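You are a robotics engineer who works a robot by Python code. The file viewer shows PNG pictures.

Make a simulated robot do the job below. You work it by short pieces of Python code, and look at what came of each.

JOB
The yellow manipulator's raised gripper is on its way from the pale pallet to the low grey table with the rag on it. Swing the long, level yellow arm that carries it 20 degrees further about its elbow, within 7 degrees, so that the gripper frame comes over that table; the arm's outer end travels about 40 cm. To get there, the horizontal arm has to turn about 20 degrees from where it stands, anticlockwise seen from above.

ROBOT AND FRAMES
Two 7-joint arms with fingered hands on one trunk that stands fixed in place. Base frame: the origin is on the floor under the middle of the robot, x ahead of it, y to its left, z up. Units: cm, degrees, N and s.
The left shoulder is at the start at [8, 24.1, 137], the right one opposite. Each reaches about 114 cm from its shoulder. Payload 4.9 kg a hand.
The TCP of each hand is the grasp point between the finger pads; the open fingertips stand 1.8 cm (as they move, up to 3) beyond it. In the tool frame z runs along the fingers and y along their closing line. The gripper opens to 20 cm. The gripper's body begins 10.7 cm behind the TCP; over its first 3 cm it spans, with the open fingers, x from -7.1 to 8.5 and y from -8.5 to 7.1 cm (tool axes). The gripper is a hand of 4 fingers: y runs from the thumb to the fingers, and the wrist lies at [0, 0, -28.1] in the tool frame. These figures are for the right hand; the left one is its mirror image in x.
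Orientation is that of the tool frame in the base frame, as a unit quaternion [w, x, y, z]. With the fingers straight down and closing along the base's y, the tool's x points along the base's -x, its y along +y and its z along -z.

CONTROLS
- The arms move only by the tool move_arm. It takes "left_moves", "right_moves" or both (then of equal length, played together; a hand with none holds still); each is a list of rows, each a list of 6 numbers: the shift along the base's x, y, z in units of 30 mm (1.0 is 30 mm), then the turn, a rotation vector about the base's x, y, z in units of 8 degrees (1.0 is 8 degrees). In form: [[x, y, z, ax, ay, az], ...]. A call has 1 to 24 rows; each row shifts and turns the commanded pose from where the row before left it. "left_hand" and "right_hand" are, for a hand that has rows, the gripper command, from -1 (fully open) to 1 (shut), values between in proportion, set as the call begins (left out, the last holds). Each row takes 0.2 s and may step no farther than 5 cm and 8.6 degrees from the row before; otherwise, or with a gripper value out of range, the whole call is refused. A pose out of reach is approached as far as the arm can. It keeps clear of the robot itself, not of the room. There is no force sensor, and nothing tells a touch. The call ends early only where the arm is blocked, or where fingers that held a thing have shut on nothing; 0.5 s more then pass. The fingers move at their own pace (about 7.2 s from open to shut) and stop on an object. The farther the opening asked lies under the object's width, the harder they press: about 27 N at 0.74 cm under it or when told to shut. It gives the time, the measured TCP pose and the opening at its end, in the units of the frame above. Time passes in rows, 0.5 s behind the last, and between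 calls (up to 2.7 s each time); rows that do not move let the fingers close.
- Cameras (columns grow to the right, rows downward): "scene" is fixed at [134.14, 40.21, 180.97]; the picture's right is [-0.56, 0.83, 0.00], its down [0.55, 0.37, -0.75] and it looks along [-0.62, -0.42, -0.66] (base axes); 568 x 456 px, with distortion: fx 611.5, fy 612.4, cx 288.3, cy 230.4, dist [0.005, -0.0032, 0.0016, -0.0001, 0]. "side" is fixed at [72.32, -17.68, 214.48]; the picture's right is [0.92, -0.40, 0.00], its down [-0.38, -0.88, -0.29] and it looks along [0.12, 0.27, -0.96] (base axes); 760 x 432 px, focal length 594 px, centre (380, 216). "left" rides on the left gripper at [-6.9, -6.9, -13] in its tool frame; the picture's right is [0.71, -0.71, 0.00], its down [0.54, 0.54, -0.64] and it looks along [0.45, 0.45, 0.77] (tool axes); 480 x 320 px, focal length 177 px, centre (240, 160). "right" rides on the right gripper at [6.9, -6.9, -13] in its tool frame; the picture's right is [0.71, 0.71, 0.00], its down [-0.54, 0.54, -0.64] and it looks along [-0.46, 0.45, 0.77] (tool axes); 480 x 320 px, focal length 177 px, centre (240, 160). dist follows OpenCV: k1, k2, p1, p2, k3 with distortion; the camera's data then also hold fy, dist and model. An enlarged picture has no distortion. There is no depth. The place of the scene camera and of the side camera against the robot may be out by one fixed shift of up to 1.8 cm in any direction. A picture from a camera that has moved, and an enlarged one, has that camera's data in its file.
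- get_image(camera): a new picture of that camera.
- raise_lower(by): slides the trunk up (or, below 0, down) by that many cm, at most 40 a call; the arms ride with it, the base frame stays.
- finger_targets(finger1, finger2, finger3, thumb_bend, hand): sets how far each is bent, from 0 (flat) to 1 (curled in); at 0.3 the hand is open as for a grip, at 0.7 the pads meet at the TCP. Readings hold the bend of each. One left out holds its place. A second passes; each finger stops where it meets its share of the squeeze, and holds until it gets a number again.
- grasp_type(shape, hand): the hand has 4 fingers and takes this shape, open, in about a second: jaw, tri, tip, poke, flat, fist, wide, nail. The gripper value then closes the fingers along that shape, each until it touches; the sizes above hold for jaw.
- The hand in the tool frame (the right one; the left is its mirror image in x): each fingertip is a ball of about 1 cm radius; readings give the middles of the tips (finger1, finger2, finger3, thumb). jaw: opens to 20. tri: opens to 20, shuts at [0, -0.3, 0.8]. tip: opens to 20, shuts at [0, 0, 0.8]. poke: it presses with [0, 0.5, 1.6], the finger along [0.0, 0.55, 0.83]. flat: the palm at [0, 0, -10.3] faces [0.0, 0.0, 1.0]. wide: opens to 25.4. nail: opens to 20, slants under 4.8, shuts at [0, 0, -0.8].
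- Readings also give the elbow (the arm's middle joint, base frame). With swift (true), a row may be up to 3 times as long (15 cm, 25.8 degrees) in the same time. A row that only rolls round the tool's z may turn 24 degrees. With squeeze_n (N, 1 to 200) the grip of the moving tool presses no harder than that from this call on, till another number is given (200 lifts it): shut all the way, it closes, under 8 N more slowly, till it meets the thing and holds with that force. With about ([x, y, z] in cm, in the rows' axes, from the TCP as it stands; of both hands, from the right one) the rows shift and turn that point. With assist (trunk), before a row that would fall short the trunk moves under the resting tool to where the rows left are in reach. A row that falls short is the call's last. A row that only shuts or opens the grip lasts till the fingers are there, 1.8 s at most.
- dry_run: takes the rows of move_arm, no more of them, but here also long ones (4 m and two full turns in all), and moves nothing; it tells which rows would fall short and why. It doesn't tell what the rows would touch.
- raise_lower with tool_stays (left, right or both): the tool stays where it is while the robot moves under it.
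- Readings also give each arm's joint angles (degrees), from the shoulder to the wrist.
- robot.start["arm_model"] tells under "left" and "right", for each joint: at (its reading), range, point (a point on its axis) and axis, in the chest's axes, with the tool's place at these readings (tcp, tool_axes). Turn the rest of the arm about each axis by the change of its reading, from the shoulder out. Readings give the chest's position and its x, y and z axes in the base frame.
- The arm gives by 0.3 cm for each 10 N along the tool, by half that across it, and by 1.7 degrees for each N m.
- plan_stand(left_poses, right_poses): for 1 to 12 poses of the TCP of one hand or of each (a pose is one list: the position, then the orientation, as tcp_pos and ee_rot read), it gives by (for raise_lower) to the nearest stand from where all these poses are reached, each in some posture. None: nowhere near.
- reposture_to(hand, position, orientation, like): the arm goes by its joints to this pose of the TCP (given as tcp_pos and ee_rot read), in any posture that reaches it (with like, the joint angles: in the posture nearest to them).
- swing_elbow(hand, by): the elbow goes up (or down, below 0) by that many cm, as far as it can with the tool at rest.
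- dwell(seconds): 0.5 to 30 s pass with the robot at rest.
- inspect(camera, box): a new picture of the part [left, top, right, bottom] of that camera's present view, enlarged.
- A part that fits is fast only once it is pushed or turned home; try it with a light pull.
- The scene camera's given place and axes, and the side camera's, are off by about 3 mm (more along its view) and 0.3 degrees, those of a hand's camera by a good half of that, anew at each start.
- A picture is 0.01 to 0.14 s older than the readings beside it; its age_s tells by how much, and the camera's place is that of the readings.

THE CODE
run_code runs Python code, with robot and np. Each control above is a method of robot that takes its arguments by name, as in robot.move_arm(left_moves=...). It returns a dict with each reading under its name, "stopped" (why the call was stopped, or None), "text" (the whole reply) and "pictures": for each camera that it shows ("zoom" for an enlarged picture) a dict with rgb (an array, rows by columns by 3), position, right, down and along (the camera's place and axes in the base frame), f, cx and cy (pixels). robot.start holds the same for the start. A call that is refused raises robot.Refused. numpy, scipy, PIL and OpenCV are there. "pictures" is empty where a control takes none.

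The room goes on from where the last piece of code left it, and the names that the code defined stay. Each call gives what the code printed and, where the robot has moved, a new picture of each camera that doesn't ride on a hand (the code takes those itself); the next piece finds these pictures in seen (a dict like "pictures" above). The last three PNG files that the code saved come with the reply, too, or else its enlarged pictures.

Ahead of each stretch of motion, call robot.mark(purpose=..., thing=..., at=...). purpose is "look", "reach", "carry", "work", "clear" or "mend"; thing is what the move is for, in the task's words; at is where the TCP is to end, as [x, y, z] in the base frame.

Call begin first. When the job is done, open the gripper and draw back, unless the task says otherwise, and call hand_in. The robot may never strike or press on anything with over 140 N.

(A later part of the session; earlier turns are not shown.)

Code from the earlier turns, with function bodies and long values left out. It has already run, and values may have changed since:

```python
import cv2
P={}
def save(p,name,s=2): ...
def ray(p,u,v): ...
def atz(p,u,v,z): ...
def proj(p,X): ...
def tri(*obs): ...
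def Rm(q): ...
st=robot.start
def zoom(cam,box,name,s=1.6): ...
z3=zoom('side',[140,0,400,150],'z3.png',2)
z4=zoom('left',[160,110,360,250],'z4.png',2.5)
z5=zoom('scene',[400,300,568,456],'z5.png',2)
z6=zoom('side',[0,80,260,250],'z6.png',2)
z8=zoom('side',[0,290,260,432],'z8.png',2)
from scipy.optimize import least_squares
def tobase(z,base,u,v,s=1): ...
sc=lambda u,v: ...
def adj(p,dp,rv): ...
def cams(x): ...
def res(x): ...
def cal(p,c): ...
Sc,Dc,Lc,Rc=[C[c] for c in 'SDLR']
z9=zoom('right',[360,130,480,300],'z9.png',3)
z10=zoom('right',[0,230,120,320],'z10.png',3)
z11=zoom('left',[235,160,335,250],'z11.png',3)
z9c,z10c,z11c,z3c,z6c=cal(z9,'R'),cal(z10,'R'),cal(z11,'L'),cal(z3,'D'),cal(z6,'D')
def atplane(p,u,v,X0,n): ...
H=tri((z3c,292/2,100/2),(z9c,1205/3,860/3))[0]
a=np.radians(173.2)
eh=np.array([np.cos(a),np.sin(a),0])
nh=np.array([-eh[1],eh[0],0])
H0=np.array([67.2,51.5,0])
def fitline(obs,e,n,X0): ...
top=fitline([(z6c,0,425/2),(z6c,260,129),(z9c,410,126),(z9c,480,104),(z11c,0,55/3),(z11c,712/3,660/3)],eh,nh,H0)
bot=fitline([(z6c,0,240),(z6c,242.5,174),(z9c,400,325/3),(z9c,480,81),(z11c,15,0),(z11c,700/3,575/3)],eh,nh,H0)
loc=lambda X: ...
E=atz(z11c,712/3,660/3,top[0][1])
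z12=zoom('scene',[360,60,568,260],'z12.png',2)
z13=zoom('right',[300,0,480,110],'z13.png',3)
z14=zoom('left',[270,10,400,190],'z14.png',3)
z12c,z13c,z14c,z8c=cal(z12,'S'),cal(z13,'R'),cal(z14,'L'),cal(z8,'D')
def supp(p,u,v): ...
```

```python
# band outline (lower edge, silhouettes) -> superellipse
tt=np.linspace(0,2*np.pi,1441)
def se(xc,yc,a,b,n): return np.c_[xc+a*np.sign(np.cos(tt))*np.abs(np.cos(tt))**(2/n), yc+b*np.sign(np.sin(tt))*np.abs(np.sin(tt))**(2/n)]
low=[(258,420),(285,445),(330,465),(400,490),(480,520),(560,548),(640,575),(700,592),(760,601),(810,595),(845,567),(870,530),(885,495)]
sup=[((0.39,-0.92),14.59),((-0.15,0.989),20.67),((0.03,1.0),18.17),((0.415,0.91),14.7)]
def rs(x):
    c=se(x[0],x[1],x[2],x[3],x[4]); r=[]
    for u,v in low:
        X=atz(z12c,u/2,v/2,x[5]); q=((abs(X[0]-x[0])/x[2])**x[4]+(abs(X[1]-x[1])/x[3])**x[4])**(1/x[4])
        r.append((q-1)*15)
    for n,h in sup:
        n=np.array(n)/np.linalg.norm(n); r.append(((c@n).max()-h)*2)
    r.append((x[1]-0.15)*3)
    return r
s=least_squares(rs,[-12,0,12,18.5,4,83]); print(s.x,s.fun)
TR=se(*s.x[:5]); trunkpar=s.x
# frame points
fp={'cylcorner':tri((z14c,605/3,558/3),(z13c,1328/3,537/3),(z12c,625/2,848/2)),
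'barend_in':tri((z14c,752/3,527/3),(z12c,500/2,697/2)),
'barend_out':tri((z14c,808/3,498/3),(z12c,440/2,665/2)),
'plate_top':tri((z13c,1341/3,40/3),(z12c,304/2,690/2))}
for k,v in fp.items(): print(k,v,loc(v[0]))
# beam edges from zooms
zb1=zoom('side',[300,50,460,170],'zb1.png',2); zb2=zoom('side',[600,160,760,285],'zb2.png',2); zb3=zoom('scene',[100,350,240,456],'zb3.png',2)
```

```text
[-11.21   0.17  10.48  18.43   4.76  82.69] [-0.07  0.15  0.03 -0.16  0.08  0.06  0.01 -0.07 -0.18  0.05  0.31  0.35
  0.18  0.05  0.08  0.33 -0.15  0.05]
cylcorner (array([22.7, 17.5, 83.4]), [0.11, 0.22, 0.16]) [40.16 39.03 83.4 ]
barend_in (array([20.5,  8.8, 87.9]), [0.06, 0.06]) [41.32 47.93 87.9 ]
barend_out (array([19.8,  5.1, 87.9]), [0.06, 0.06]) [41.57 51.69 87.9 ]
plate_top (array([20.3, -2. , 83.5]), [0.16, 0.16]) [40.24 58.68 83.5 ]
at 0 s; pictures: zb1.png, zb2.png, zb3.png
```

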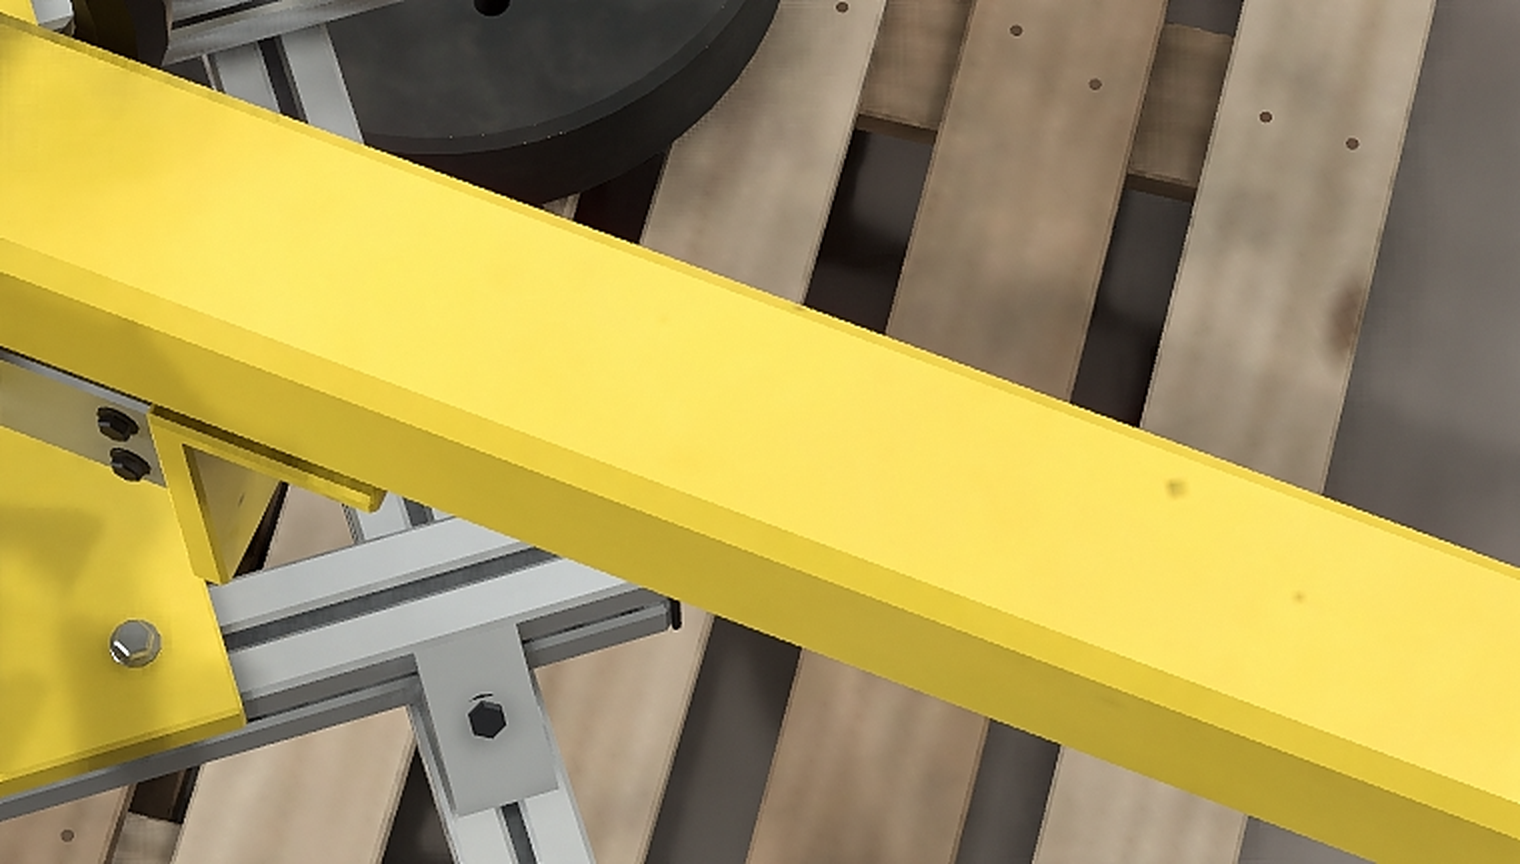

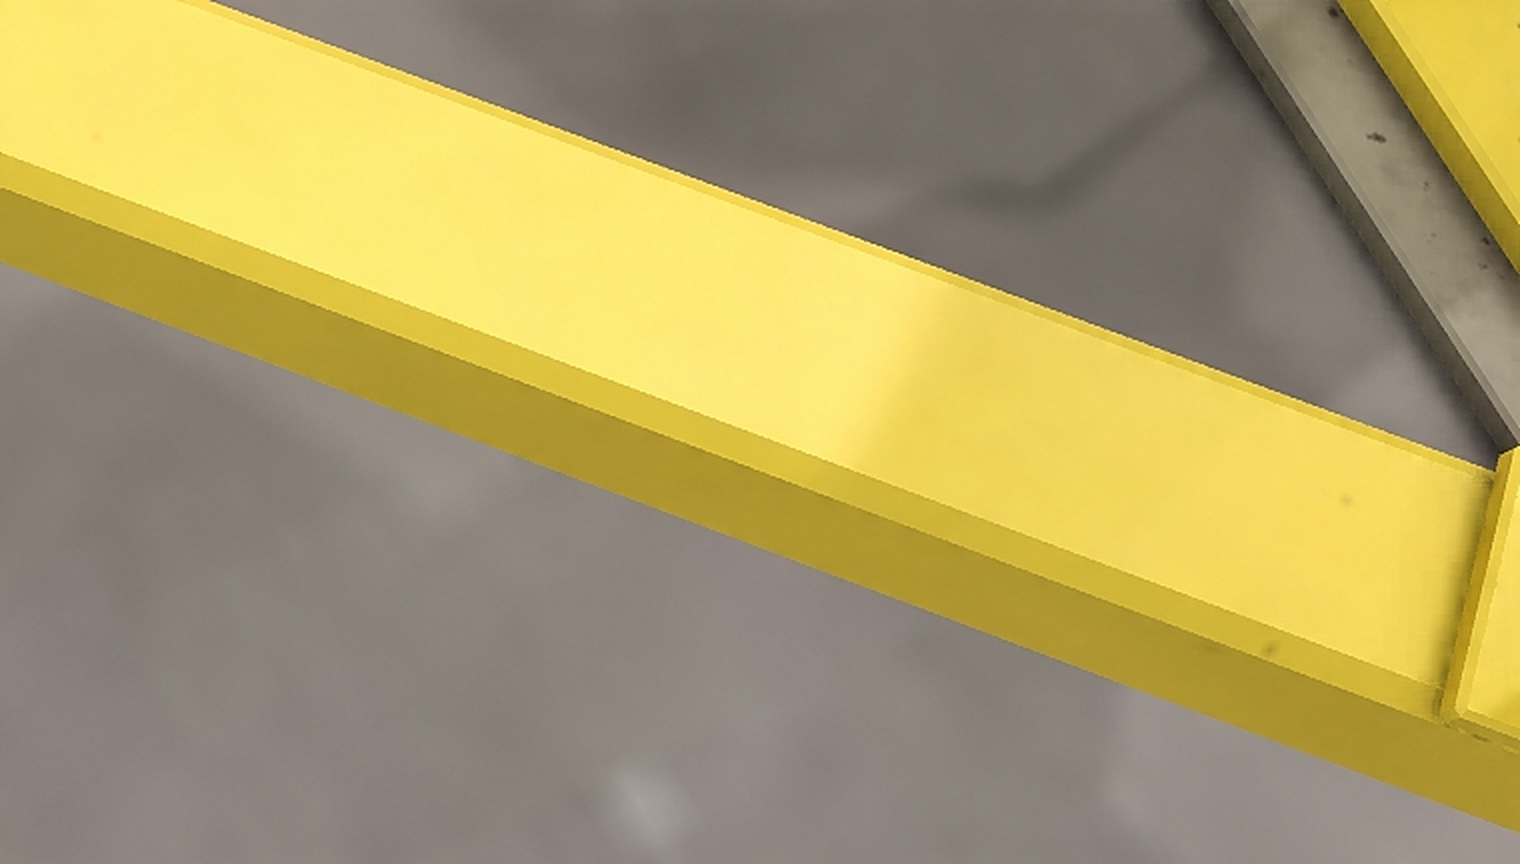

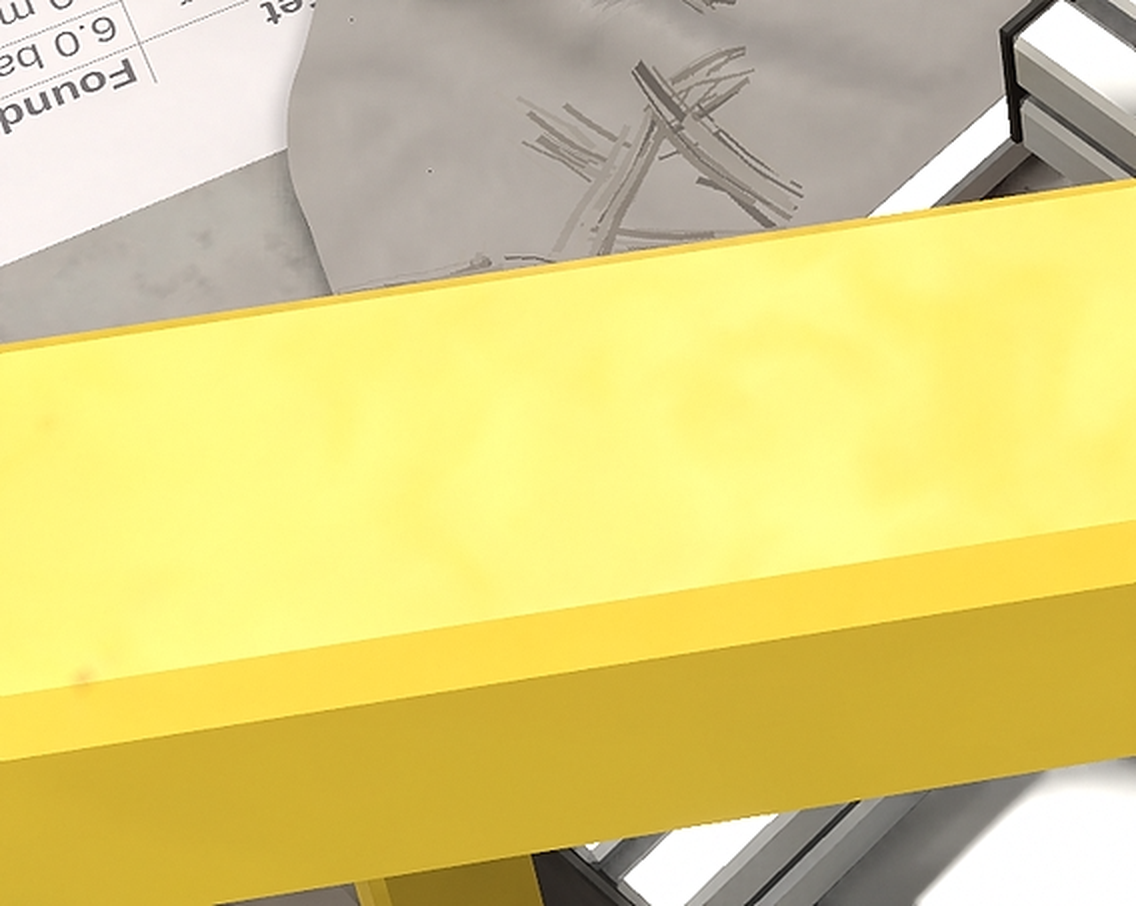

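```python
zb1c,zb2c,zb3c,z5c=cal(zb1,'D'),cal(zb2,'D'),cal(zb3,'S'),cal(z5,'S')
# edges: (side -1 robot side / +1 far, kind: t top-flat edge, s top of side face, b bottom of side face)
EO=[(zb1c,0,237,2,-1,'t'),(zb1c,1519,803,2,-1,'t'),(zb1c,0,272,2,-1,'s'),(zb1c,1519,840,2,-1,'s'),(zb1c,0,348,2,-1,'b'),(zb1c,1250,815,2,-1,'b'),(zb1c,640,246,2,1,'s'),(zb1c,1519,568,2,1,'s'),
(zb2c,0,153,2,-1,'t'),(zb2c,1440,687,2,-1,'t'),(zb2c,0,187,2,-1,'s'),(zb2c,1436,721,2,-1,'s'),(zb2c,0,262,2,-1,'b'),(zb2c,1519,832,2,-1,'b'),(zb2c,212,0,2,1,'s'),(zb2c,1495,469,2,1,'s'),
(zb3c,0,696,2,1,'t'),(zb3c,1135,520,2,1,'t'),(zb3c,0,761,2,1,'s'),(zb3c,1135,583,2,1,'s'),(zb3c,215,904,2,1,'b'),(zb3c,1135,756,2,1,'b'),(zb3c,0,353,2,-1,'t'),(zb3c,1135,188,2,-1,'t'),
(z5c,0,514,2,1,'t'),(z5c,1040,353,2,1,'t'),(z5c,0,559,2,1,'s'),(z5c,1020,399,2,1,'s'),(z5c,0,680,2,1,'b'),(z5c,0,282,2,-1,'t'),(z5c,1050,129,2,-1,'t'),
(z9c,100,630,3,-1,'b'),(z9c,100,700,3,-1,'s'),(z9c,30,748,3,1,'t')]
def rb(x):
    ang,c,w,ch,zt,zb=x; a=np.radians(ang); n=np.array([np.sin(a),-np.cos(a),0]); r=[]
    for p,u,v,s,sd,k in EO:
        o,d=ray(p,u/s,v/s); m=np.array([-d[2],d@n]); m/=np.linalg.norm(m)
        q=np.array([c+sd*(w/2-(ch if k=='t' else 0)),{'t':zt,'s':zt-ch,'b':zb}[k]])
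        r.append(m@(q-np.array([o@n,o[2]])))
    return r
sb=least_squares(rb,[134,84,7,.6,122,117]); print(sb.x,np.abs(sb.fun).max())
A0=sb.x[0]; a=np.radians(A0); eb=np.array([np.cos(a),np.sin(a),0]); nb=np.array([np.sin(a),-np.cos(a),0])
print('head offset',H0@nb-sb.x[1])
print('pedestal corner',atz(Dc,1352/2,190/2,2), 'col',atz(Rc,320/2,375/2,5))
def R2(d): 
    a=np.radians(d); return np.array([[np.cos(a),-np.sin(a)],[np.sin(a),np.cos(a)]])
def seg(a,b,n=25): return np.linspace(a,b,n)
parts={'arm':seg([15,2.7],[73,2.7],60),'box':np.r_[seg([66.5,0],[66.5,10.5]),seg([66.5,10.5],[75,10.5])],'loop':np.r_[seg([76.5,0],[76.5,21.3]),seg([79.5,0],[79.5,21.3])],
'frame':np.r_[seg([24,39],[40.3,39]),seg([40.3,39],[40.3,60]),seg([41.7,47.8],[41.7,51.8]),seg([27,9],[27,14])]}
def clear(th,dphi,Larm=117):
    El=H0[:2]-Larm*eb[:2]; Hh=El+R2(th)@(H0[:2]-El); e=R2(dphi)@eh[:2]; n=R2(dphi)@nh[:2]; return clearH(Hh,e,n)
def clearH(Hh,e,n):
    out={}; x=trunkpar
    for k,p in parts.items():
        W=Hh+p[:,:1]*e+p[:,1:]*n
        d=np.linalg.norm(W[:,None]-TR[None],axis=2).min(1)
        ins=(np.abs(W[:,0]-x[0])/x[2])**x[4]+(np.abs(W[:,1]-x[1])/x[3])**x[4]<1
        out[k]=round(float(np.where(ins,-d,d).min()),1)
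    return out
for th in [4,6,8,10,13,15,20]: print('rigid',th,clear(th,th))
for th in [15,16,17,18,19,20]:
    for dp in [-2,0,2,4,6]: print(th,dp,clear(th,dp))
```

```text
[133.98  84.15   6.6    0.59 121.72 116.84] 0.19651472894413877
head offset -0.032725203813598114
pedestal corner [226.5   40.39   2.  ] col [248.94   1.99   5.  ]
rigid 4 {'arm': 27.7, 'box': 19.9, 'loop': 9.6, 'frame': 18.1}
rigid 6 {'arm': 22.2, 'box': 14.4, 'loop': 4.1, 'frame': 17.2}
rigid 8 {'arm': 16.6, 'box': 8.8, 'loop': -0.2, 'frame': 16.4}
rigid 10 {'arm': 11.0, 'box': 3.2, 'loop': -0.2, 'frame': 16.0}
rigid 13 {'arm': 2.6, 'box': -5.2, 'loop': 1.8, 'frame': 15.5}
rigid 15 {'arm': -2.9, 'box': -5.5, 'loop': 2.8, 'frame': 15.5}
rigid 20 {'arm': -10.1, 'box': -2.6, 'loop': 6.5, 'frame': 19.7}
15 -2 {'arm': 14.6, 'box': 9.3, 'loop': 10.4, 'frame': 0.9}
15 0 {'arm': 12.8, 'box': 7.0, 'loop': 9.4, 'frame': 2.7}
15 2 {'arm': 10.9, 'box': 4.7, 'loop': 8.5, 'frame': 4.7}
15 4 {'arm': 9.0, 'box': 2.4, 'loop': 7.7, 'frame': 6.7}
15 6 {'arm': 7.1, 'box': 0.1, 'loop': 6.9, 'frame': 8.2}
16 -2 {'arm': 12.7, 'box': 7.9, 'loop': 10.9, 'frame': 0.4}
16 0 {'arm': 10.9, 'box': 5.6, 'loop': 10.1, 'frame': 2.4}
16 2 {'arm': 9.1, 'box': 3.4, 'loop': 9.3, 'frame': 4.5}
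16 4 {'arm': 7.2, 'box': 1.3, 'loop': 8.6, 'frame': 5.9}
16 6 {'arm': 5.3, 'box': -0.6, 'loop': 8.0, 'frame': 7.4}
17 -2 {'arm': 10.8, 'box': 6.6, 'loop': 11.6, 'frame': 0.4}
17 0 {'arm': 9.0, 'box': 4.5, 'loop': 10.9, 'frame': 2.3}
17 2 {'arm': 7.2, 'box': 2.5, 'loop': 10.2, 'frame': 3.7}
17 4 {'arm': 5.4, 'box': 0.8, 'loop': 9.6, 'frame': 5.1}
17 6 {'arm': 3.5, 'box': -0.4, 'loop': 8.9, 'frame': 6.7}
18 -2 {'arm': 8.9, 'box': 5.5, 'loop': 12.3, 'frame': 0.1}
18 0 {'arm': 7.1, 'box': 3.7, 'loop': 11.6, 'frame': 1.5}
18 2 {'arm': 5.4, 'box': 2.1, 'loop': 11.0, 'frame': 3.0}
18 4 {'arm': 3.6, 'box': 1.0, 'loop': 10.4, 'frame': 4.5}
18 6 {'arm': 1.7, 'box': 0.2, 'loop': 9.9, 'frame': 6.1}
19 -2 {'arm': 7.0, 'box': 4.8, 'loop': 12.9, 'frame': -0.5}
19 0 {'arm': 5.2, 'box': 3.3, 'loop': 12.3, 'frame': 0.9}
19 2 {'arm': 3.5, 'box': 2.2, 'loop': 11.8, 'frame': 2.4}
19 4 {'arm': 1.7, 'box': 1.5, 'loop': 11.3, 'frame': 4.1}
19 6 {'arm': -0.2, 'box': 0.9, 'loop': 10.8, 'frame': 5.9}
20 -2 {'arm': 5.0, 'box': 4.4, 'loop': 13.6, 'frame': -1.1}
20 0 {'arm': 3.3, 'box': 3.4, 'loop': 13.0, 'frame': 0.5}
20 2 {'arm': 1.6, 'box': 2.7, 'loop': 12.6, 'frame': 2.3}
20 4 {'arm': -0.2, 'box': 2.1, 'loop': 12.1, 'frame': 4.2}
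20 6 {'arm': -1.9, 'box': 1.7, 'loop': 11.7, 'frame': 6.1}
at 0 s; pictures: none, as the robot has not moved
```

```python
zb4=zoom('side',[340,240,460,340],'zb4.png',2); zb4c=cal(zb4,'D')
for nm,a_,b_ in [('+x',(303,88),(812,649)),('-x',(354,57),(776,657))]:
    X=tri((z9c,a_[0]/3,a_[1]/3),(Dc,b_[0]/2,b_[1]/2)); print(nm,X,loc(X[0]))
X=tri((z9c,303/3,88/3),(Dc,406,324.5),(zb3c,1005/2,32/2));print(X,loc(X[0]))
X=tri((z9c,288/3,58/3),(zb3c,1012/2,140/2));print(X,loc(X[0]))
print(loc(np.array([85.2,33.3,94.4])),loc(np.array([48.45,37.85,93.6])))
```

```text
+x (array([82.5, -6.3, 91.8]), [0.04, 0.04]) [-22.04  55.58  91.8 ]
-x (array([78.8, -5.5, 91.2]), [0.03, 0.03]) [-18.27  55.23  91.2 ]
(array([82.6, -6.3, 91.8]), [0.05, 0.11, 0.15]) [-22.14  55.57  91.8 ]
(array([82.9, -6.5, 88. ]), [0.06, 0.06]) [-22.46  55.73  88.  ]
[-20.03  15.94  94.4 ] [17.   15.77 93.6 ]
at 0 s; pictures: zb4.png
```

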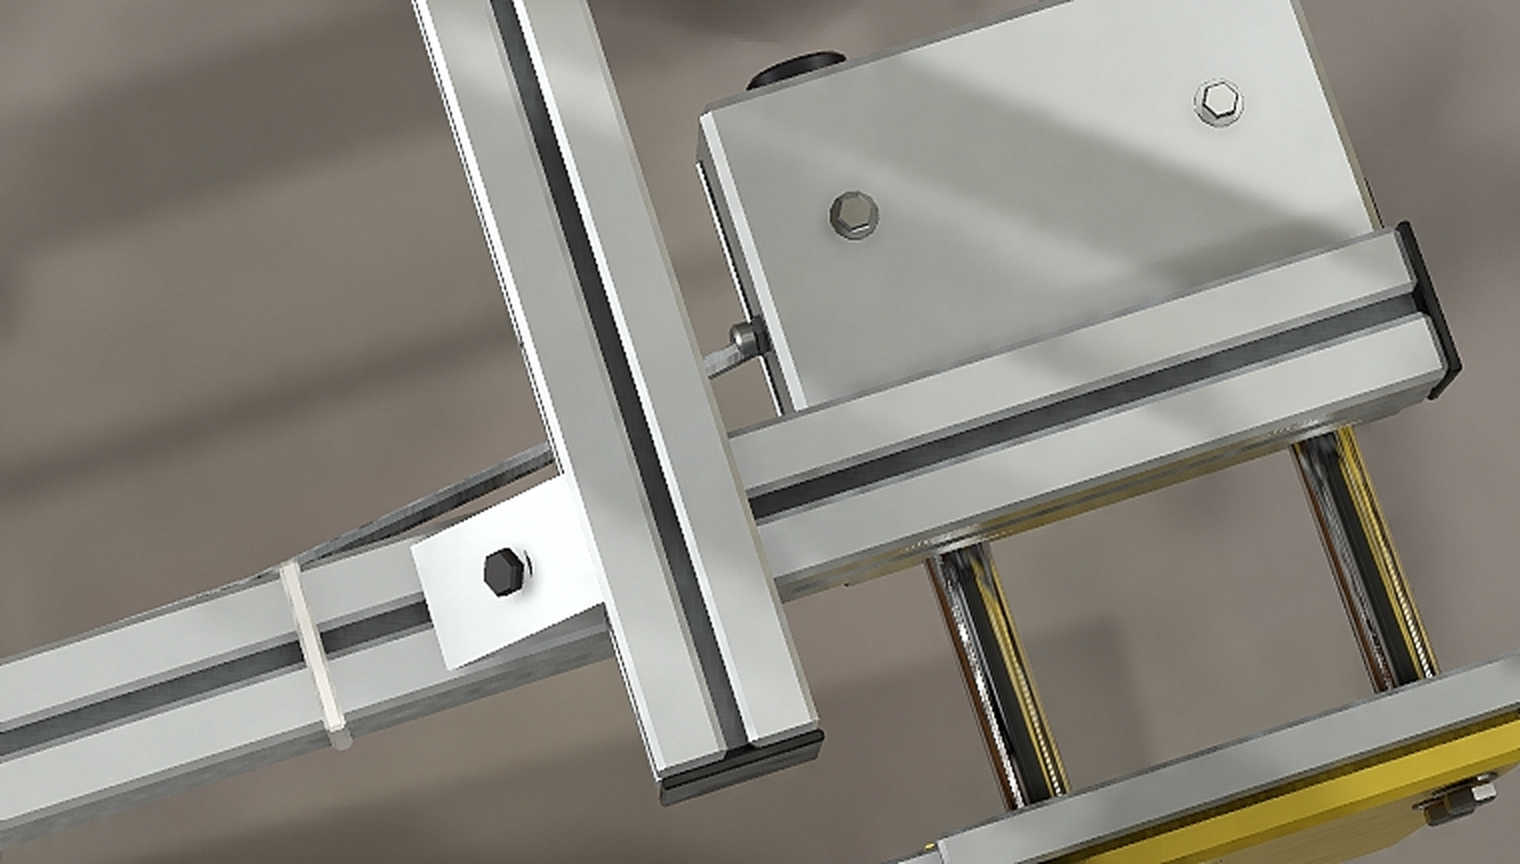

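```python
GL=H0-28*eb+np.array([0,0,120.5]); GR=H0-20.2*eh+40*nh+np.array([0,0,91.5])
print(GL,GR)
cmd={'left':np.r_[st['left_tcp_pos'],0.],'right':np.r_[st['right_tcp_pos'],0.]}  # x,y,z,yaw
def rows(path,start):
    P_=np.vstack([start,path]); d=np.diff(P_,axis=0)
    return [[*(x[:3]/3).tolist(),0,0,float(x[3]/8)] for x in d]
def ease(n): t=np.arange(1,n+1)/n; return t*t*(3-2*t)
def bez(p0,p1,p2,t): t=t[:,None]; return (1-t)**2*p0+2*t*(1-t)*p1+t*t*p2
t=ease(22)
preL=np.r_[GL+[0,0,6.5],A0-135]; preR=np.r_[GR+[0,0,6.5],38.2]
pl=bez(cmd['left'],preL+[-2,-1,11,0],preL,t); pr=bez(cmd['right'],preR+[-1,-4,20,0],preR,t)
rl,rr=rows(pl,cmd['left']),rows(pr,cmd['right'])
print(max(np.linalg.norm(np.array(rr)[:,:3],axis=1))*3)
print(robot.dry_run(left_moves=rl+[[0,0,-6.5/3,0,0,0],[-16.7/3,-21/3,0,0,0,17/8]],right_moves=rr+[[0,0,-6.5/3,0,0,0],[-20.5/3,-27/3,0,0,0,0.1]])['text'])
```

```text
[ 86.64  31.35 120.5 ] [82.52  9.39 91.5 ]
4.651743877190791
every row is in reach
left fingertips at the last pose, as now bent (base frame): [[80.4, 13.1, 119.7], [66.8, 20.6, 119.7], [59.3, 7.0, 119.7], [72.9, -0.5, 119.7]]
right fingertips at the last pose, as now bent (base frame): [[53.4, -24.6, 90.7], [55.0, -9.2, 90.7], [70.4, -10.9, 90.7], [68.8, -26.3, 90.7]]
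at 0 s; pictures: scene, side
```

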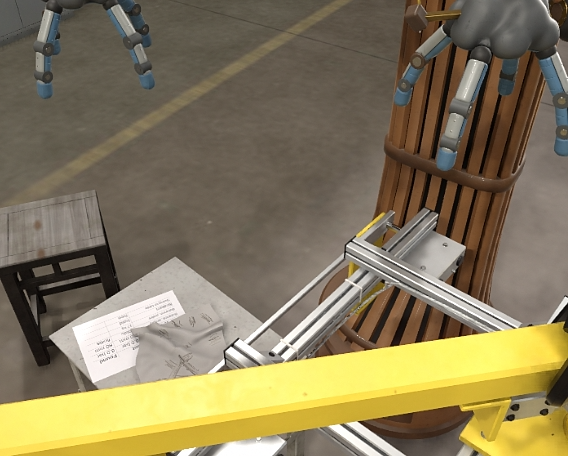

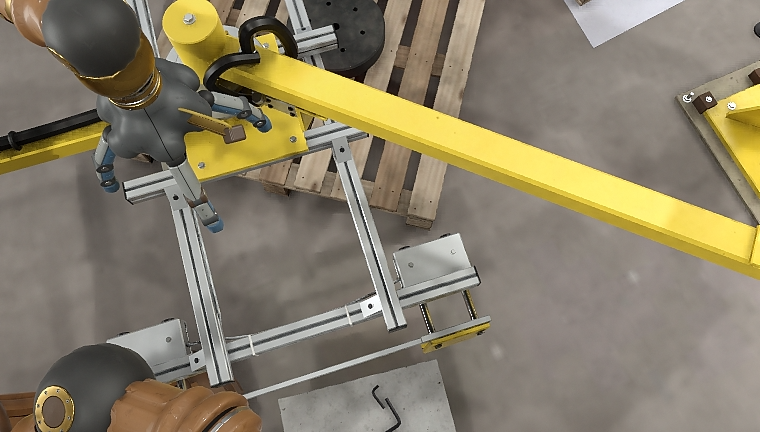

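```python
def show(r):
    print('stopped',r['stopped'],'clock',r['clock'])
    for h in ['left','right']:
        print(h,r[h+'_tcp_pos'],'err',np.array(r[h+'_tcp_pos'])-cmd[h][:3],r[h+'_ee_rot'],'gap',r[h+'_finger_gap'],r[h+'_bend'],'elbow',r[h+'_elbow']); print('   tips',r[h+'_fingertips'])
    print(r['chest position'])
robot.mark(purpose='reach',thing='long level yellow arm (left hand) and gripper frame (right hand)',at=GL.tolist())
r=robot.move_arm(left_moves=rl,right_moves=rr,left_hand=-0.6,right_hand=-0.1)
cmd['left'],cmd['right']=pl[-1],pr[-1]; show(r)
def hands(tag):
    o={}
    for c in ['left','right']:
        o[c]=robot.get_image(camera=c)['pictures'][c]; save(o[c],f'{c}{tag}.png',2)
    return o
h1=hands(1)
```

```text
stopped None clock 5.6
left [86.51, 31.15, 126.98] err [-0.13 -0.2  -0.02] [-0.001, 0.009, 1.0, 0.0] gap 15.83 [0.38, 0.38, 0.38, 0.39] elbow [47.0, 43.7, 147.6]
   tips [[-8.92, -0.02, 0.79], [-0.06, 8.96, 0.82], [8.87, 0.1, 0.79], [-0.05, -9.05, 0.81]]
right [82.52, 9.26, 98.21] err [-0.   -0.13  0.21] [0.001, -0.324, 0.946, 0.001] gap 10.9 [0.48, 0.48, 0.48, 0.48] elbow [40.84, 6.58, 132.99]
   tips [[6.41, -0.05, 0.84], [0.01, 6.43, 0.79], [-6.41, 0.02, 0.8], [-0.06, -6.47, 0.79]]
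[0.9, 0.39, 136.95]
at 6 s; pictures: scene, side, left1.png, right1.png
```

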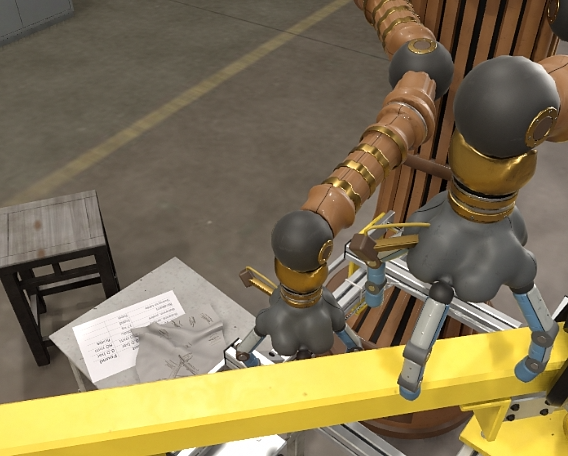

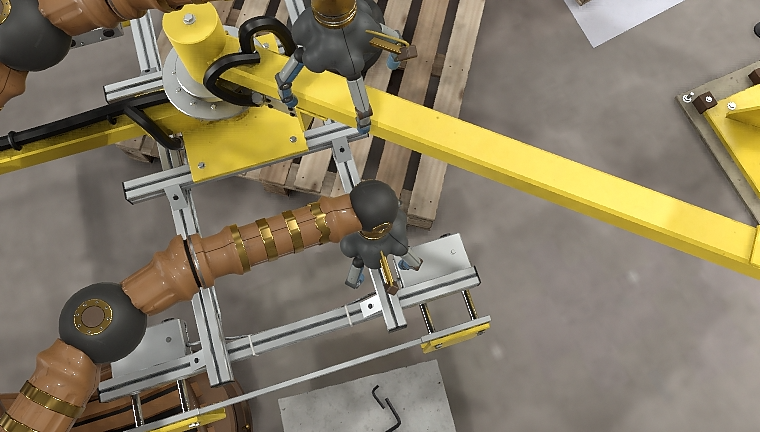

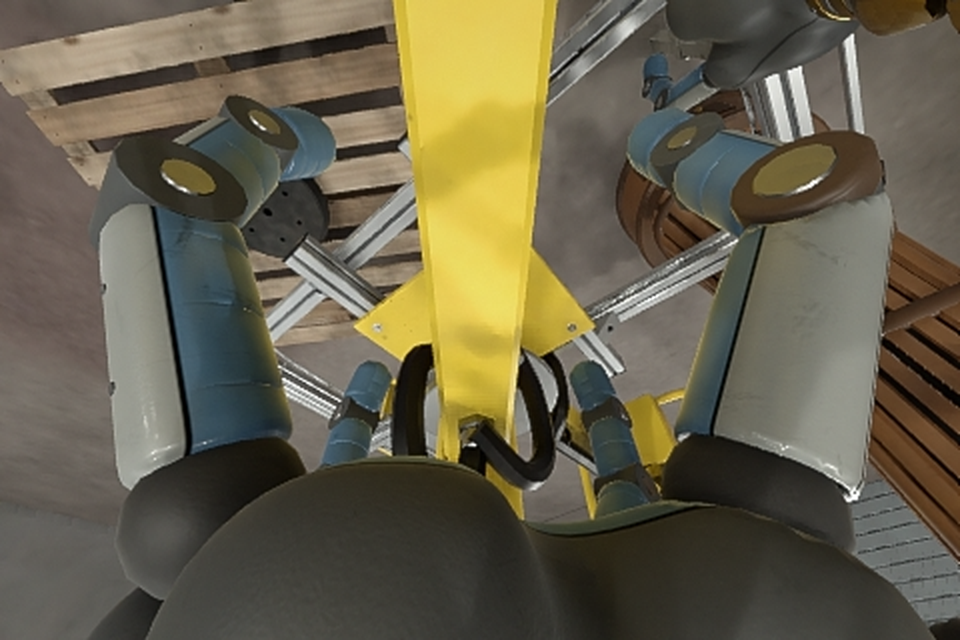

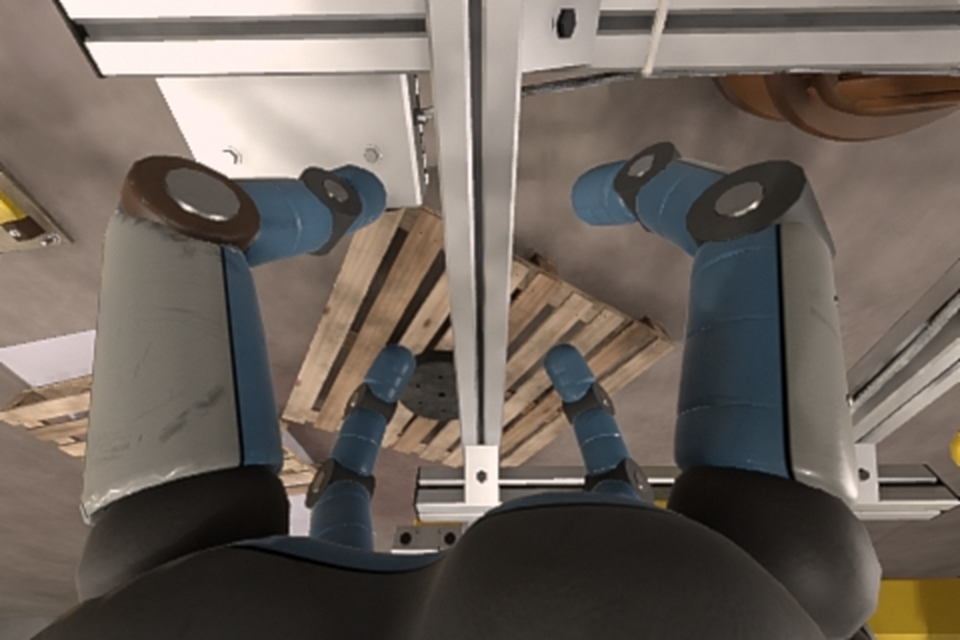

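```python
t=ease(5)[:,None]
pl=cmd['left']+t*np.array([0.1,0.15,-6.5,0]); pr=cmd['right']+t*np.array([0,0,-7.2,0])
r=robot.move_arm(left_moves=rows(pl,cmd['left']),right_moves=rows(pr,cmd['right']),left_hand=-0.45,right_hand=0.0)
cmd['left'],cmd['right']=pl[-1],pr[-1]; show(r); r_free=r
if r['stopped'] is None:
    r=robot.move_arm(left_moves=[[0]*6],right_moves=[[0]*6],left_hand=1,right_hand=1); show(r)
h2=hands(2)
```

```text
stopped None clock 7.0
left [86.49, 31.19, 120.39] err [-0.25 -0.31 -0.11] [-0.002, 0.009, 1.0, 0.0] gap 14.23 [0.42, 0.42, 0.42, 0.42] elbow [46.97, 45.02, 143.77]
   tips [[-8.12, -0.05, 0.74], [-0.03, 8.15, 0.86], [8.1, 0.05, 0.77], [0.0, -8.26, 0.76]]
right [82.32, 9.29, 90.92] err [-0.2  -0.1   0.12] [0.0, -0.324, 0.946, 0.001] gap 9.92 [0.5, 0.5, 0.5, 0.5] elbow [41.67, 5.04, 129.12]
   tips [[6.03, 0.01, 0.79], [0.05, 5.99, 0.71], [-6.02, 0.01, 0.8], [-0.04, -5.98, 0.85]]
[0.92, 0.4, 136.95]
stopped None clock 9.7
left [86.72, 31.08, 120.37] err [-0.02 -0.42 -0.13] [-0.002, 0.011, 1.0, 0.0] gap 8.88 [0.54, 0.54, 0.55, 0.52] elbow [47.05, 44.82, 143.83]
   tips [[-4.94, 0.71, 0.61], [-0.72, 4.92, 0.64], [4.79, -0.56, 0.63], [0.04, -5.36, 0.62]]
right [82.51, 9.15, 90.67] err [-0.01 -0.24 -0.13] [0.0, -0.328, 0.945, -0.001] gap 5.89 [0.62, 0.62, 0.63, 0.58] elbow [41.28, 4.76, 129.12]
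   tips [[3.04, 0.61, 0.49], [0.55, 3.02, 0.45], [-3.08, -0.74, 0.5], [0.02, -3.77, 0.74]]
[0.96, 0.29, 136.87]
at 10 s; pictures: scene, side, left2.png, right2.png
```

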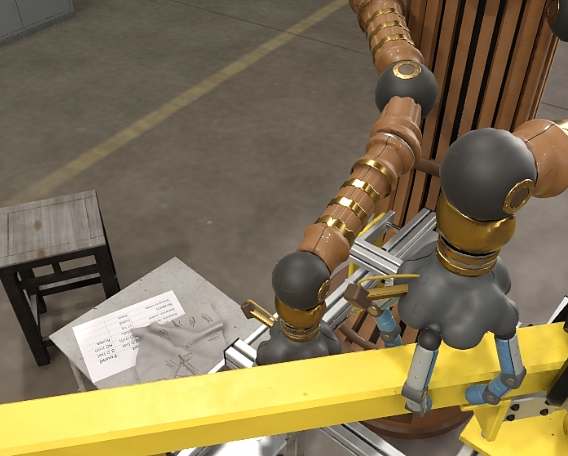

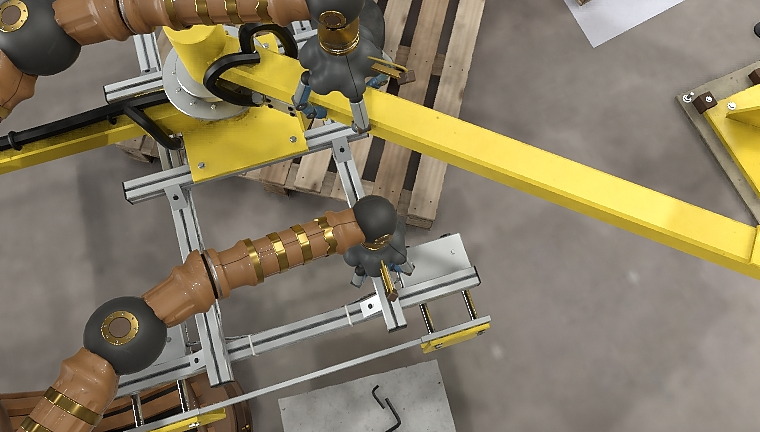

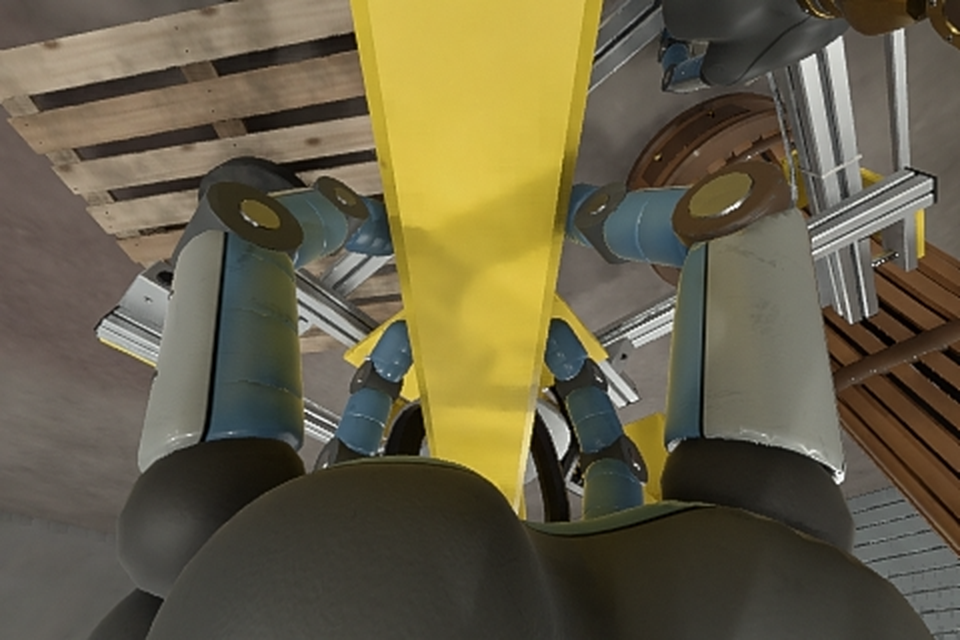

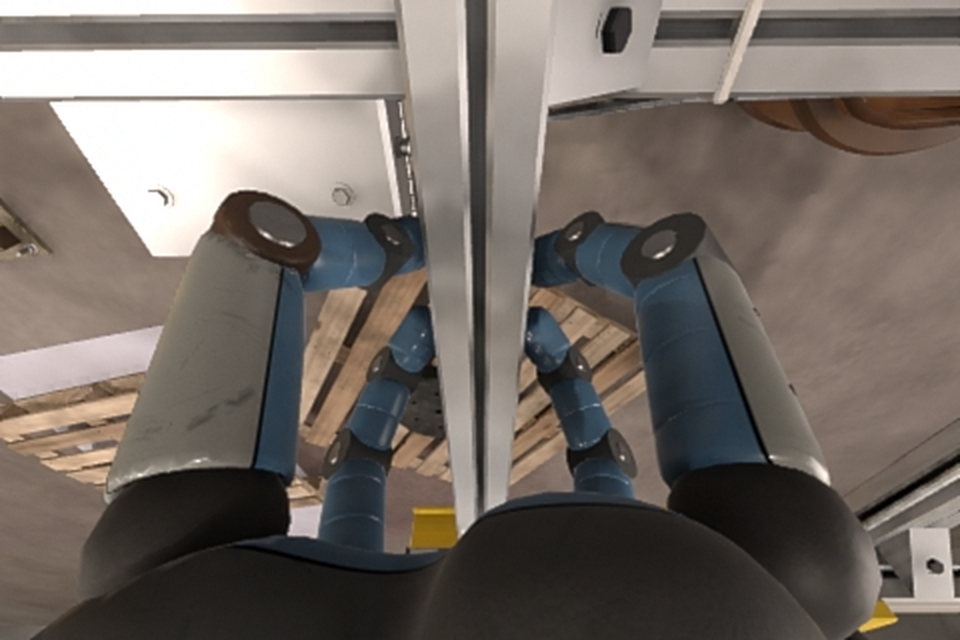

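```python
def beam_meas(p,th_guess,El):
    p=cal(p,'D'); im=p['rgb'].astype(np.float32); yel=(im[...,0]+im[...,1])/2-im[...,2]
    from scipy.ndimage import map_coordinates
    e=np.r_[R2(th_guess)@eb[:2],0]; n=np.r_[R2(th_guess)@nb[:2],0]; pts=[]
    for rad in np.arange(24,76,1.0):
        offs=np.arange(0,8,0.04); X=np.r_[El,121.13]+rad*e+offs[:,None]*n
        uv=np.array([proj(p,x) for x in X])
        if uv[:,0].max()>758 or uv[:,1].min()<1 or uv[:,1].max()>430: continue
        v=map_coordinates(yel,[uv[:,1]-.5,uv[:,0]-.5],order=1)
        if v[0]<70 or v[-1]>50: continue
        thr=(np.median(v[:20])+np.median(v[-20:]))/2; i=np.argmax(v<thr); pts.append((rad,offs[i]))
    pts=np.array(pts); k=np.ones(len(pts),bool)
    for _ in range(4):
        c=np.polyfit(pts[k,0],pts[k,1],1); e_=np.abs(np.polyval(c,pts[:,0])-pts[:,1]); k=e_<max(0.08,2.5*np.median(e_))
    return round(th_guess-np.degrees(np.arctan(c[0])),2), round(c[1]-3.3,2), int(k.sum())
Larm=117; El=H0[:2]-Larm*eb[:2]
ref=seen['side']; print('before',beam_meas(P['side'],0,El),beam_meas(ref,0,El))
g0={h:cmd[h].copy() for h in cmd}
def pose(th,dp):
    l=g0['left'].copy(); l[:2]=El+R2(th)@(l[:2]-El); l[3]+=th
    Hh=El+R2(th)@(H0[:2]-El); r_=g0['right'].copy(); r_[:2]=Hh+R2(dp)@(r_[:2]-H0[:2]); r_[3]+=dp
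    return l,r_
state=np.array([0.,0.])
def swing(th,dp,n):
    global state
    q=state+ease(n)[:,None]*(np.array([th,dp])-state); ps=[pose(*x) for x in q]
    pl=np.array([p[0] for p in ps]); pr=np.array([p[1] for p in ps])
    r=robot.move_arm(left_moves=rows(pl,cmd['left']),right_moves=rows(pr,cmd['right']))
    cmd['left'],cmd['right']=pl[-1],pr[-1]; state=q[-1]; show(r); return r
bolts={'bb1':(176,197,94),'bb2':(342,150,94.2),'bb4':(370,306,90),'cb3':(411,265,84.1),'cb4':(453,252,84.2),'pb1':(202,165,97.5),'pb2':(293,140,97.5)}
def frame_meas(p,th,dp,verbose=True):
    pc=cal(p,'D'); g=lambda q:cv2.cvtColor(q['rgb'],cv2.COLOR_RGB2GRAY).astype(np.float32)
    a,b=g(P['side']),g(p); Hh=El+R2(th)@(H0[:2]-El); A=[];B=[]
    for k,(u,v,z) in bolts.items():
        X=atz(Dc,u,v,z); Y=np.r_[Hh+R2(dp)@(X[:2]-H0[:2]),z]; uu,vv=np.round(proj(pc,Y)).astype(int); w=7;s=12
        if min(uu,vv)<w+s or vv>431-w-s or uu>759-w-s: continue
        T=cv2.resize(a[v-w:v+w,u-w:u+w],None,fx=5,fy=5,interpolation=cv2.INTER_CUBIC); I=cv2.resize(b[vv-w-s:vv+w+s,uu-w-s:uu+w+s],None,fx=5,fy=5,interpolation=cv2.INTER_CUBIC)
        m=cv2.matchTemplate(I,T,cv2.TM_CCOEFF_NORMED); _,sc_,_,l=cv2.minMaxLoc(m)
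        Z=atz(pc,uu-s+l[0]/5,vv-s+l[1]/5,z)
        if verbose: print(k,round(sc_,2),'moved',(Z-X)[:2],'vs plan',(Z-Y)[:2])
        if sc_>0.8: A.append(X[:2]);B.append(Z[:2])
    A=np.array(A);B=np.array(B)
    if len(A)<2: return None
    a_,b_=A-A.mean(0),B-B.mean(0); d=np.degrees(np.arctan2((a_[:,0]*b_[:,1]-a_[:,1]*b_[:,0]).sum(),(a_*b_).sum()))
    Hm=B.mean(0)+R2(d)@(H0[:2]-A.mean(0)); print('frame turn',round(d,2),'head',Hm,'plan',Hh,'clear',clearH(Hm,R2(d)@eh[:2],R2(d)@nh[:2])); return Hm,d
robot.mark(purpose='work',thing='swing the long level yellow arm about its elbow, guiding the gripper frame',at=pose(18,1)[0][:3].tolist())
r=swing(2,0.3,8)
p=robot.get_image(camera='side')['pictures']['side']; print(beam_meas(p,2,El)); frame_meas(p,2,0.3)
h3=hands(3)
```

```text
before (np.float64(0.01), np.float64(-0.01), 52) (np.float64(0.02), np.float64(-0.0), 52)
stopped None clock 11.8
left [84.45, 28.85, 120.41] err [-0.09 -0.46 -0.09] [-0.002, -0.007, 1.0, 0.002] gap 8.87 [0.54, 0.54, 0.55, 0.52] elbow [46.23, 46.27, 143.78]
   tips [[-4.94, 0.56, 0.65], [-0.68, 4.95, 0.54], [4.81, -0.47, 0.57], [-0.01, -5.41, 0.72]]
right [79.67, 6.38, 90.74] err [-0.18 -0.2  -0.06] [-0.001, -0.333, 0.943, 0.001] gap 5.88 [0.62, 0.62, 0.62, 0.58] elbow [39.03, 7.86, 129.5]
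   tips [[3.04, 0.61, 0.49], [0.56, 3.12, 0.5], [-3.11, -0.6, 0.48], [-0.03, -3.66, 0.62]]
[0.98, 0.26, 136.88]
(np.float64(1.97), np.float64(-0.12), 52)
bb1 0.93 moved [-2.85 -3.03] vs plan [-0.03 -0.05]
bb2 0.95 moved [-2.8  -2.76] vs plan [-0.    0.03]
bb4 0.96 moved [-2.59 -2.83] vs plan [ 0.03 -0.  ]
cb3 0.41 moved [-2.75 -3.66] vs plan [-0.1  -0.89]
cb4 0.69 moved [-2.7  -2.71] vs plan [-0.05  0.01]
pb1 0.85 moved [-2.8  -2.92] vs plan [0.04 0.02]
pb2 0.85 moved [-2.83 -2.82] vs plan [-0.01  0.02]
frame turn 0.36 head [64.29 48.62] plan [64.31 48.61] clear {'arm': 35.1, 'box': 27.3, 'loop': 17.4, 'frame': 17.8}
at 12 s; pictures: scene, side, left3.png, right3.png
```

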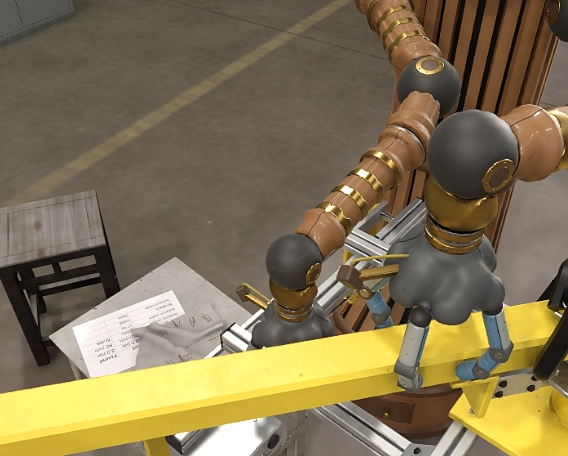

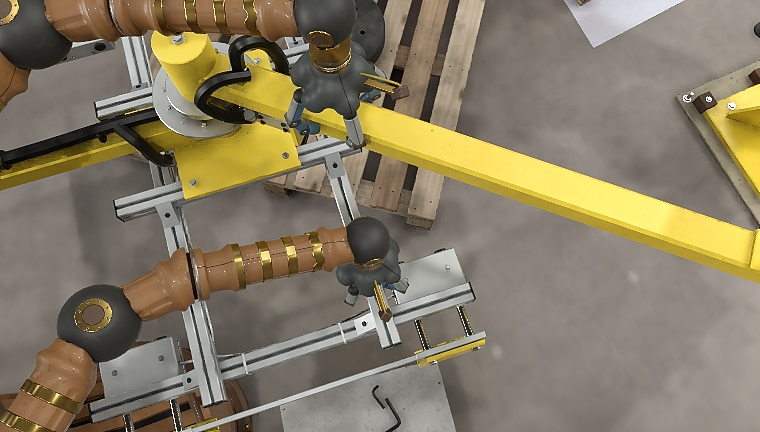

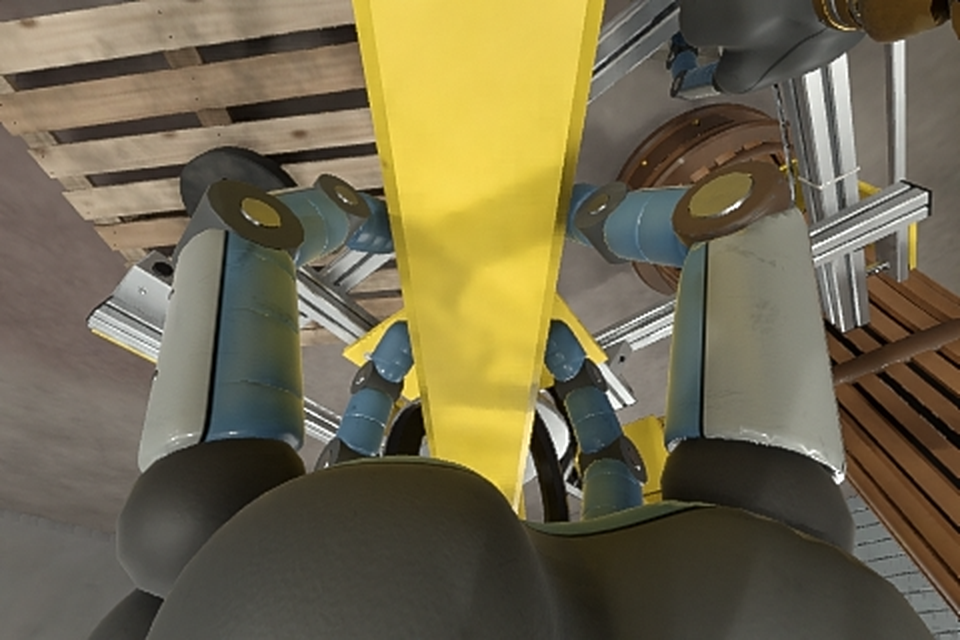

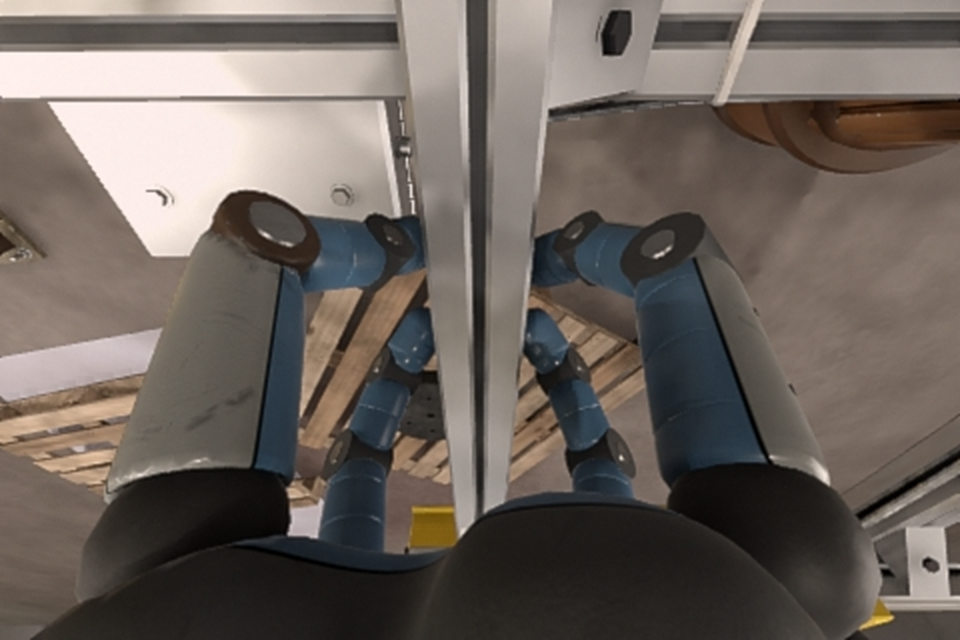

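```python
for th in range(4,21,2): print(th,clear(th,0.3+0.7*min(1,(th-2)/11)))
robot.mark(purpose='work',thing='long level yellow arm (elbow lifted clear of its path)',at=cmd['right'][:3].tolist())
r=robot.swing_elbow(hand='right',by=11); show(r); print(r['right_joint angles'])
q=state+ease(22)[:,None]*(np.array([19,1.5])-state); ps=[pose(*x) for x in q]
print(robot.dry_run(left_moves=rows(np.array([p[0] for p in ps]),cmd['left']),right_moves=rows(np.array([p[1] for p in ps]),cmd['right']))['text'])
```

```text
4 {'arm': 31.8, 'box': 24.1, 'loop': 14.5, 'frame': 15.1}
6 {'arm': 28.3, 'box': 20.8, 'loop': 11.6, 'frame': 12.5}
8 {'arm': 24.7, 'box': 17.4, 'loop': 9.2, 'frame': 10.1}
10 {'arm': 21.1, 'box': 14.0, 'loop': 7.6, 'frame': 7.9}
12 {'arm': 17.4, 'box': 10.6, 'loop': 7.3, 'frame': 6.0}
14 {'arm': 13.7, 'box': 7.3, 'loop': 8.2, 'frame': 4.3}
16 {'arm': 10.0, 'box': 4.5, 'loop': 9.7, 'frame': 3.4}
18 {'arm': 6.3, 'box': 2.9, 'loop': 11.3, 'frame': 2.2}
20 {'arm': 2.5, 'box': 3.0, 'loop': 12.8, 'frame': 1.4}
stopped None clock 13.7
left [84.46, 28.85, 120.41] err [-0.08 -0.46 -0.09] [-0.001, -0.006, 1.0, 0.002] gap 8.88 [0.54, 0.54, 0.55, 0.51] elbow [46.23, 46.27, 143.78]
   tips [[-4.94, 0.56, 0.65], [-0.61, 5.03, 0.76], [4.81, -0.47, 0.57], [-0.02, -5.32, 0.75]]
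right [79.66, 6.25, 90.64] err [-0.19 -0.33 -0.16] [-0.001, -0.331, 0.944, 0.003] gap 5.92 [0.62, 0.62, 0.62, 0.57] elbow [43.65, 2.9, 140.97]
   tips [[3.04, 0.61, 0.49], [0.55, 3.17, 0.51], [-3.11, -0.6, 0.48], [-0.03, -3.66, 0.62]]
[0.92, 0.18, 136.96]
[-40.5, 99.1, 141.5, 58.6, 49.2, 54.6, 51.0]
every row is in reach
left fingertips at the last pose, as now bent (base frame): [[73.7, 9.8, 119.8], [68.1, 12.6, 119.8], [64.7, 5.7, 119.9], [70.7, 2.6, 119.8]]
right fingertips at the last pose, as now bent (base frame): [[57.7, -22.9, 90.3], [58.1, -19.2, 90.3], [63.3, -19.8, 90.3], [62.8, -24.2, 90.2]]
at 14 s; pictures: scene, side
```

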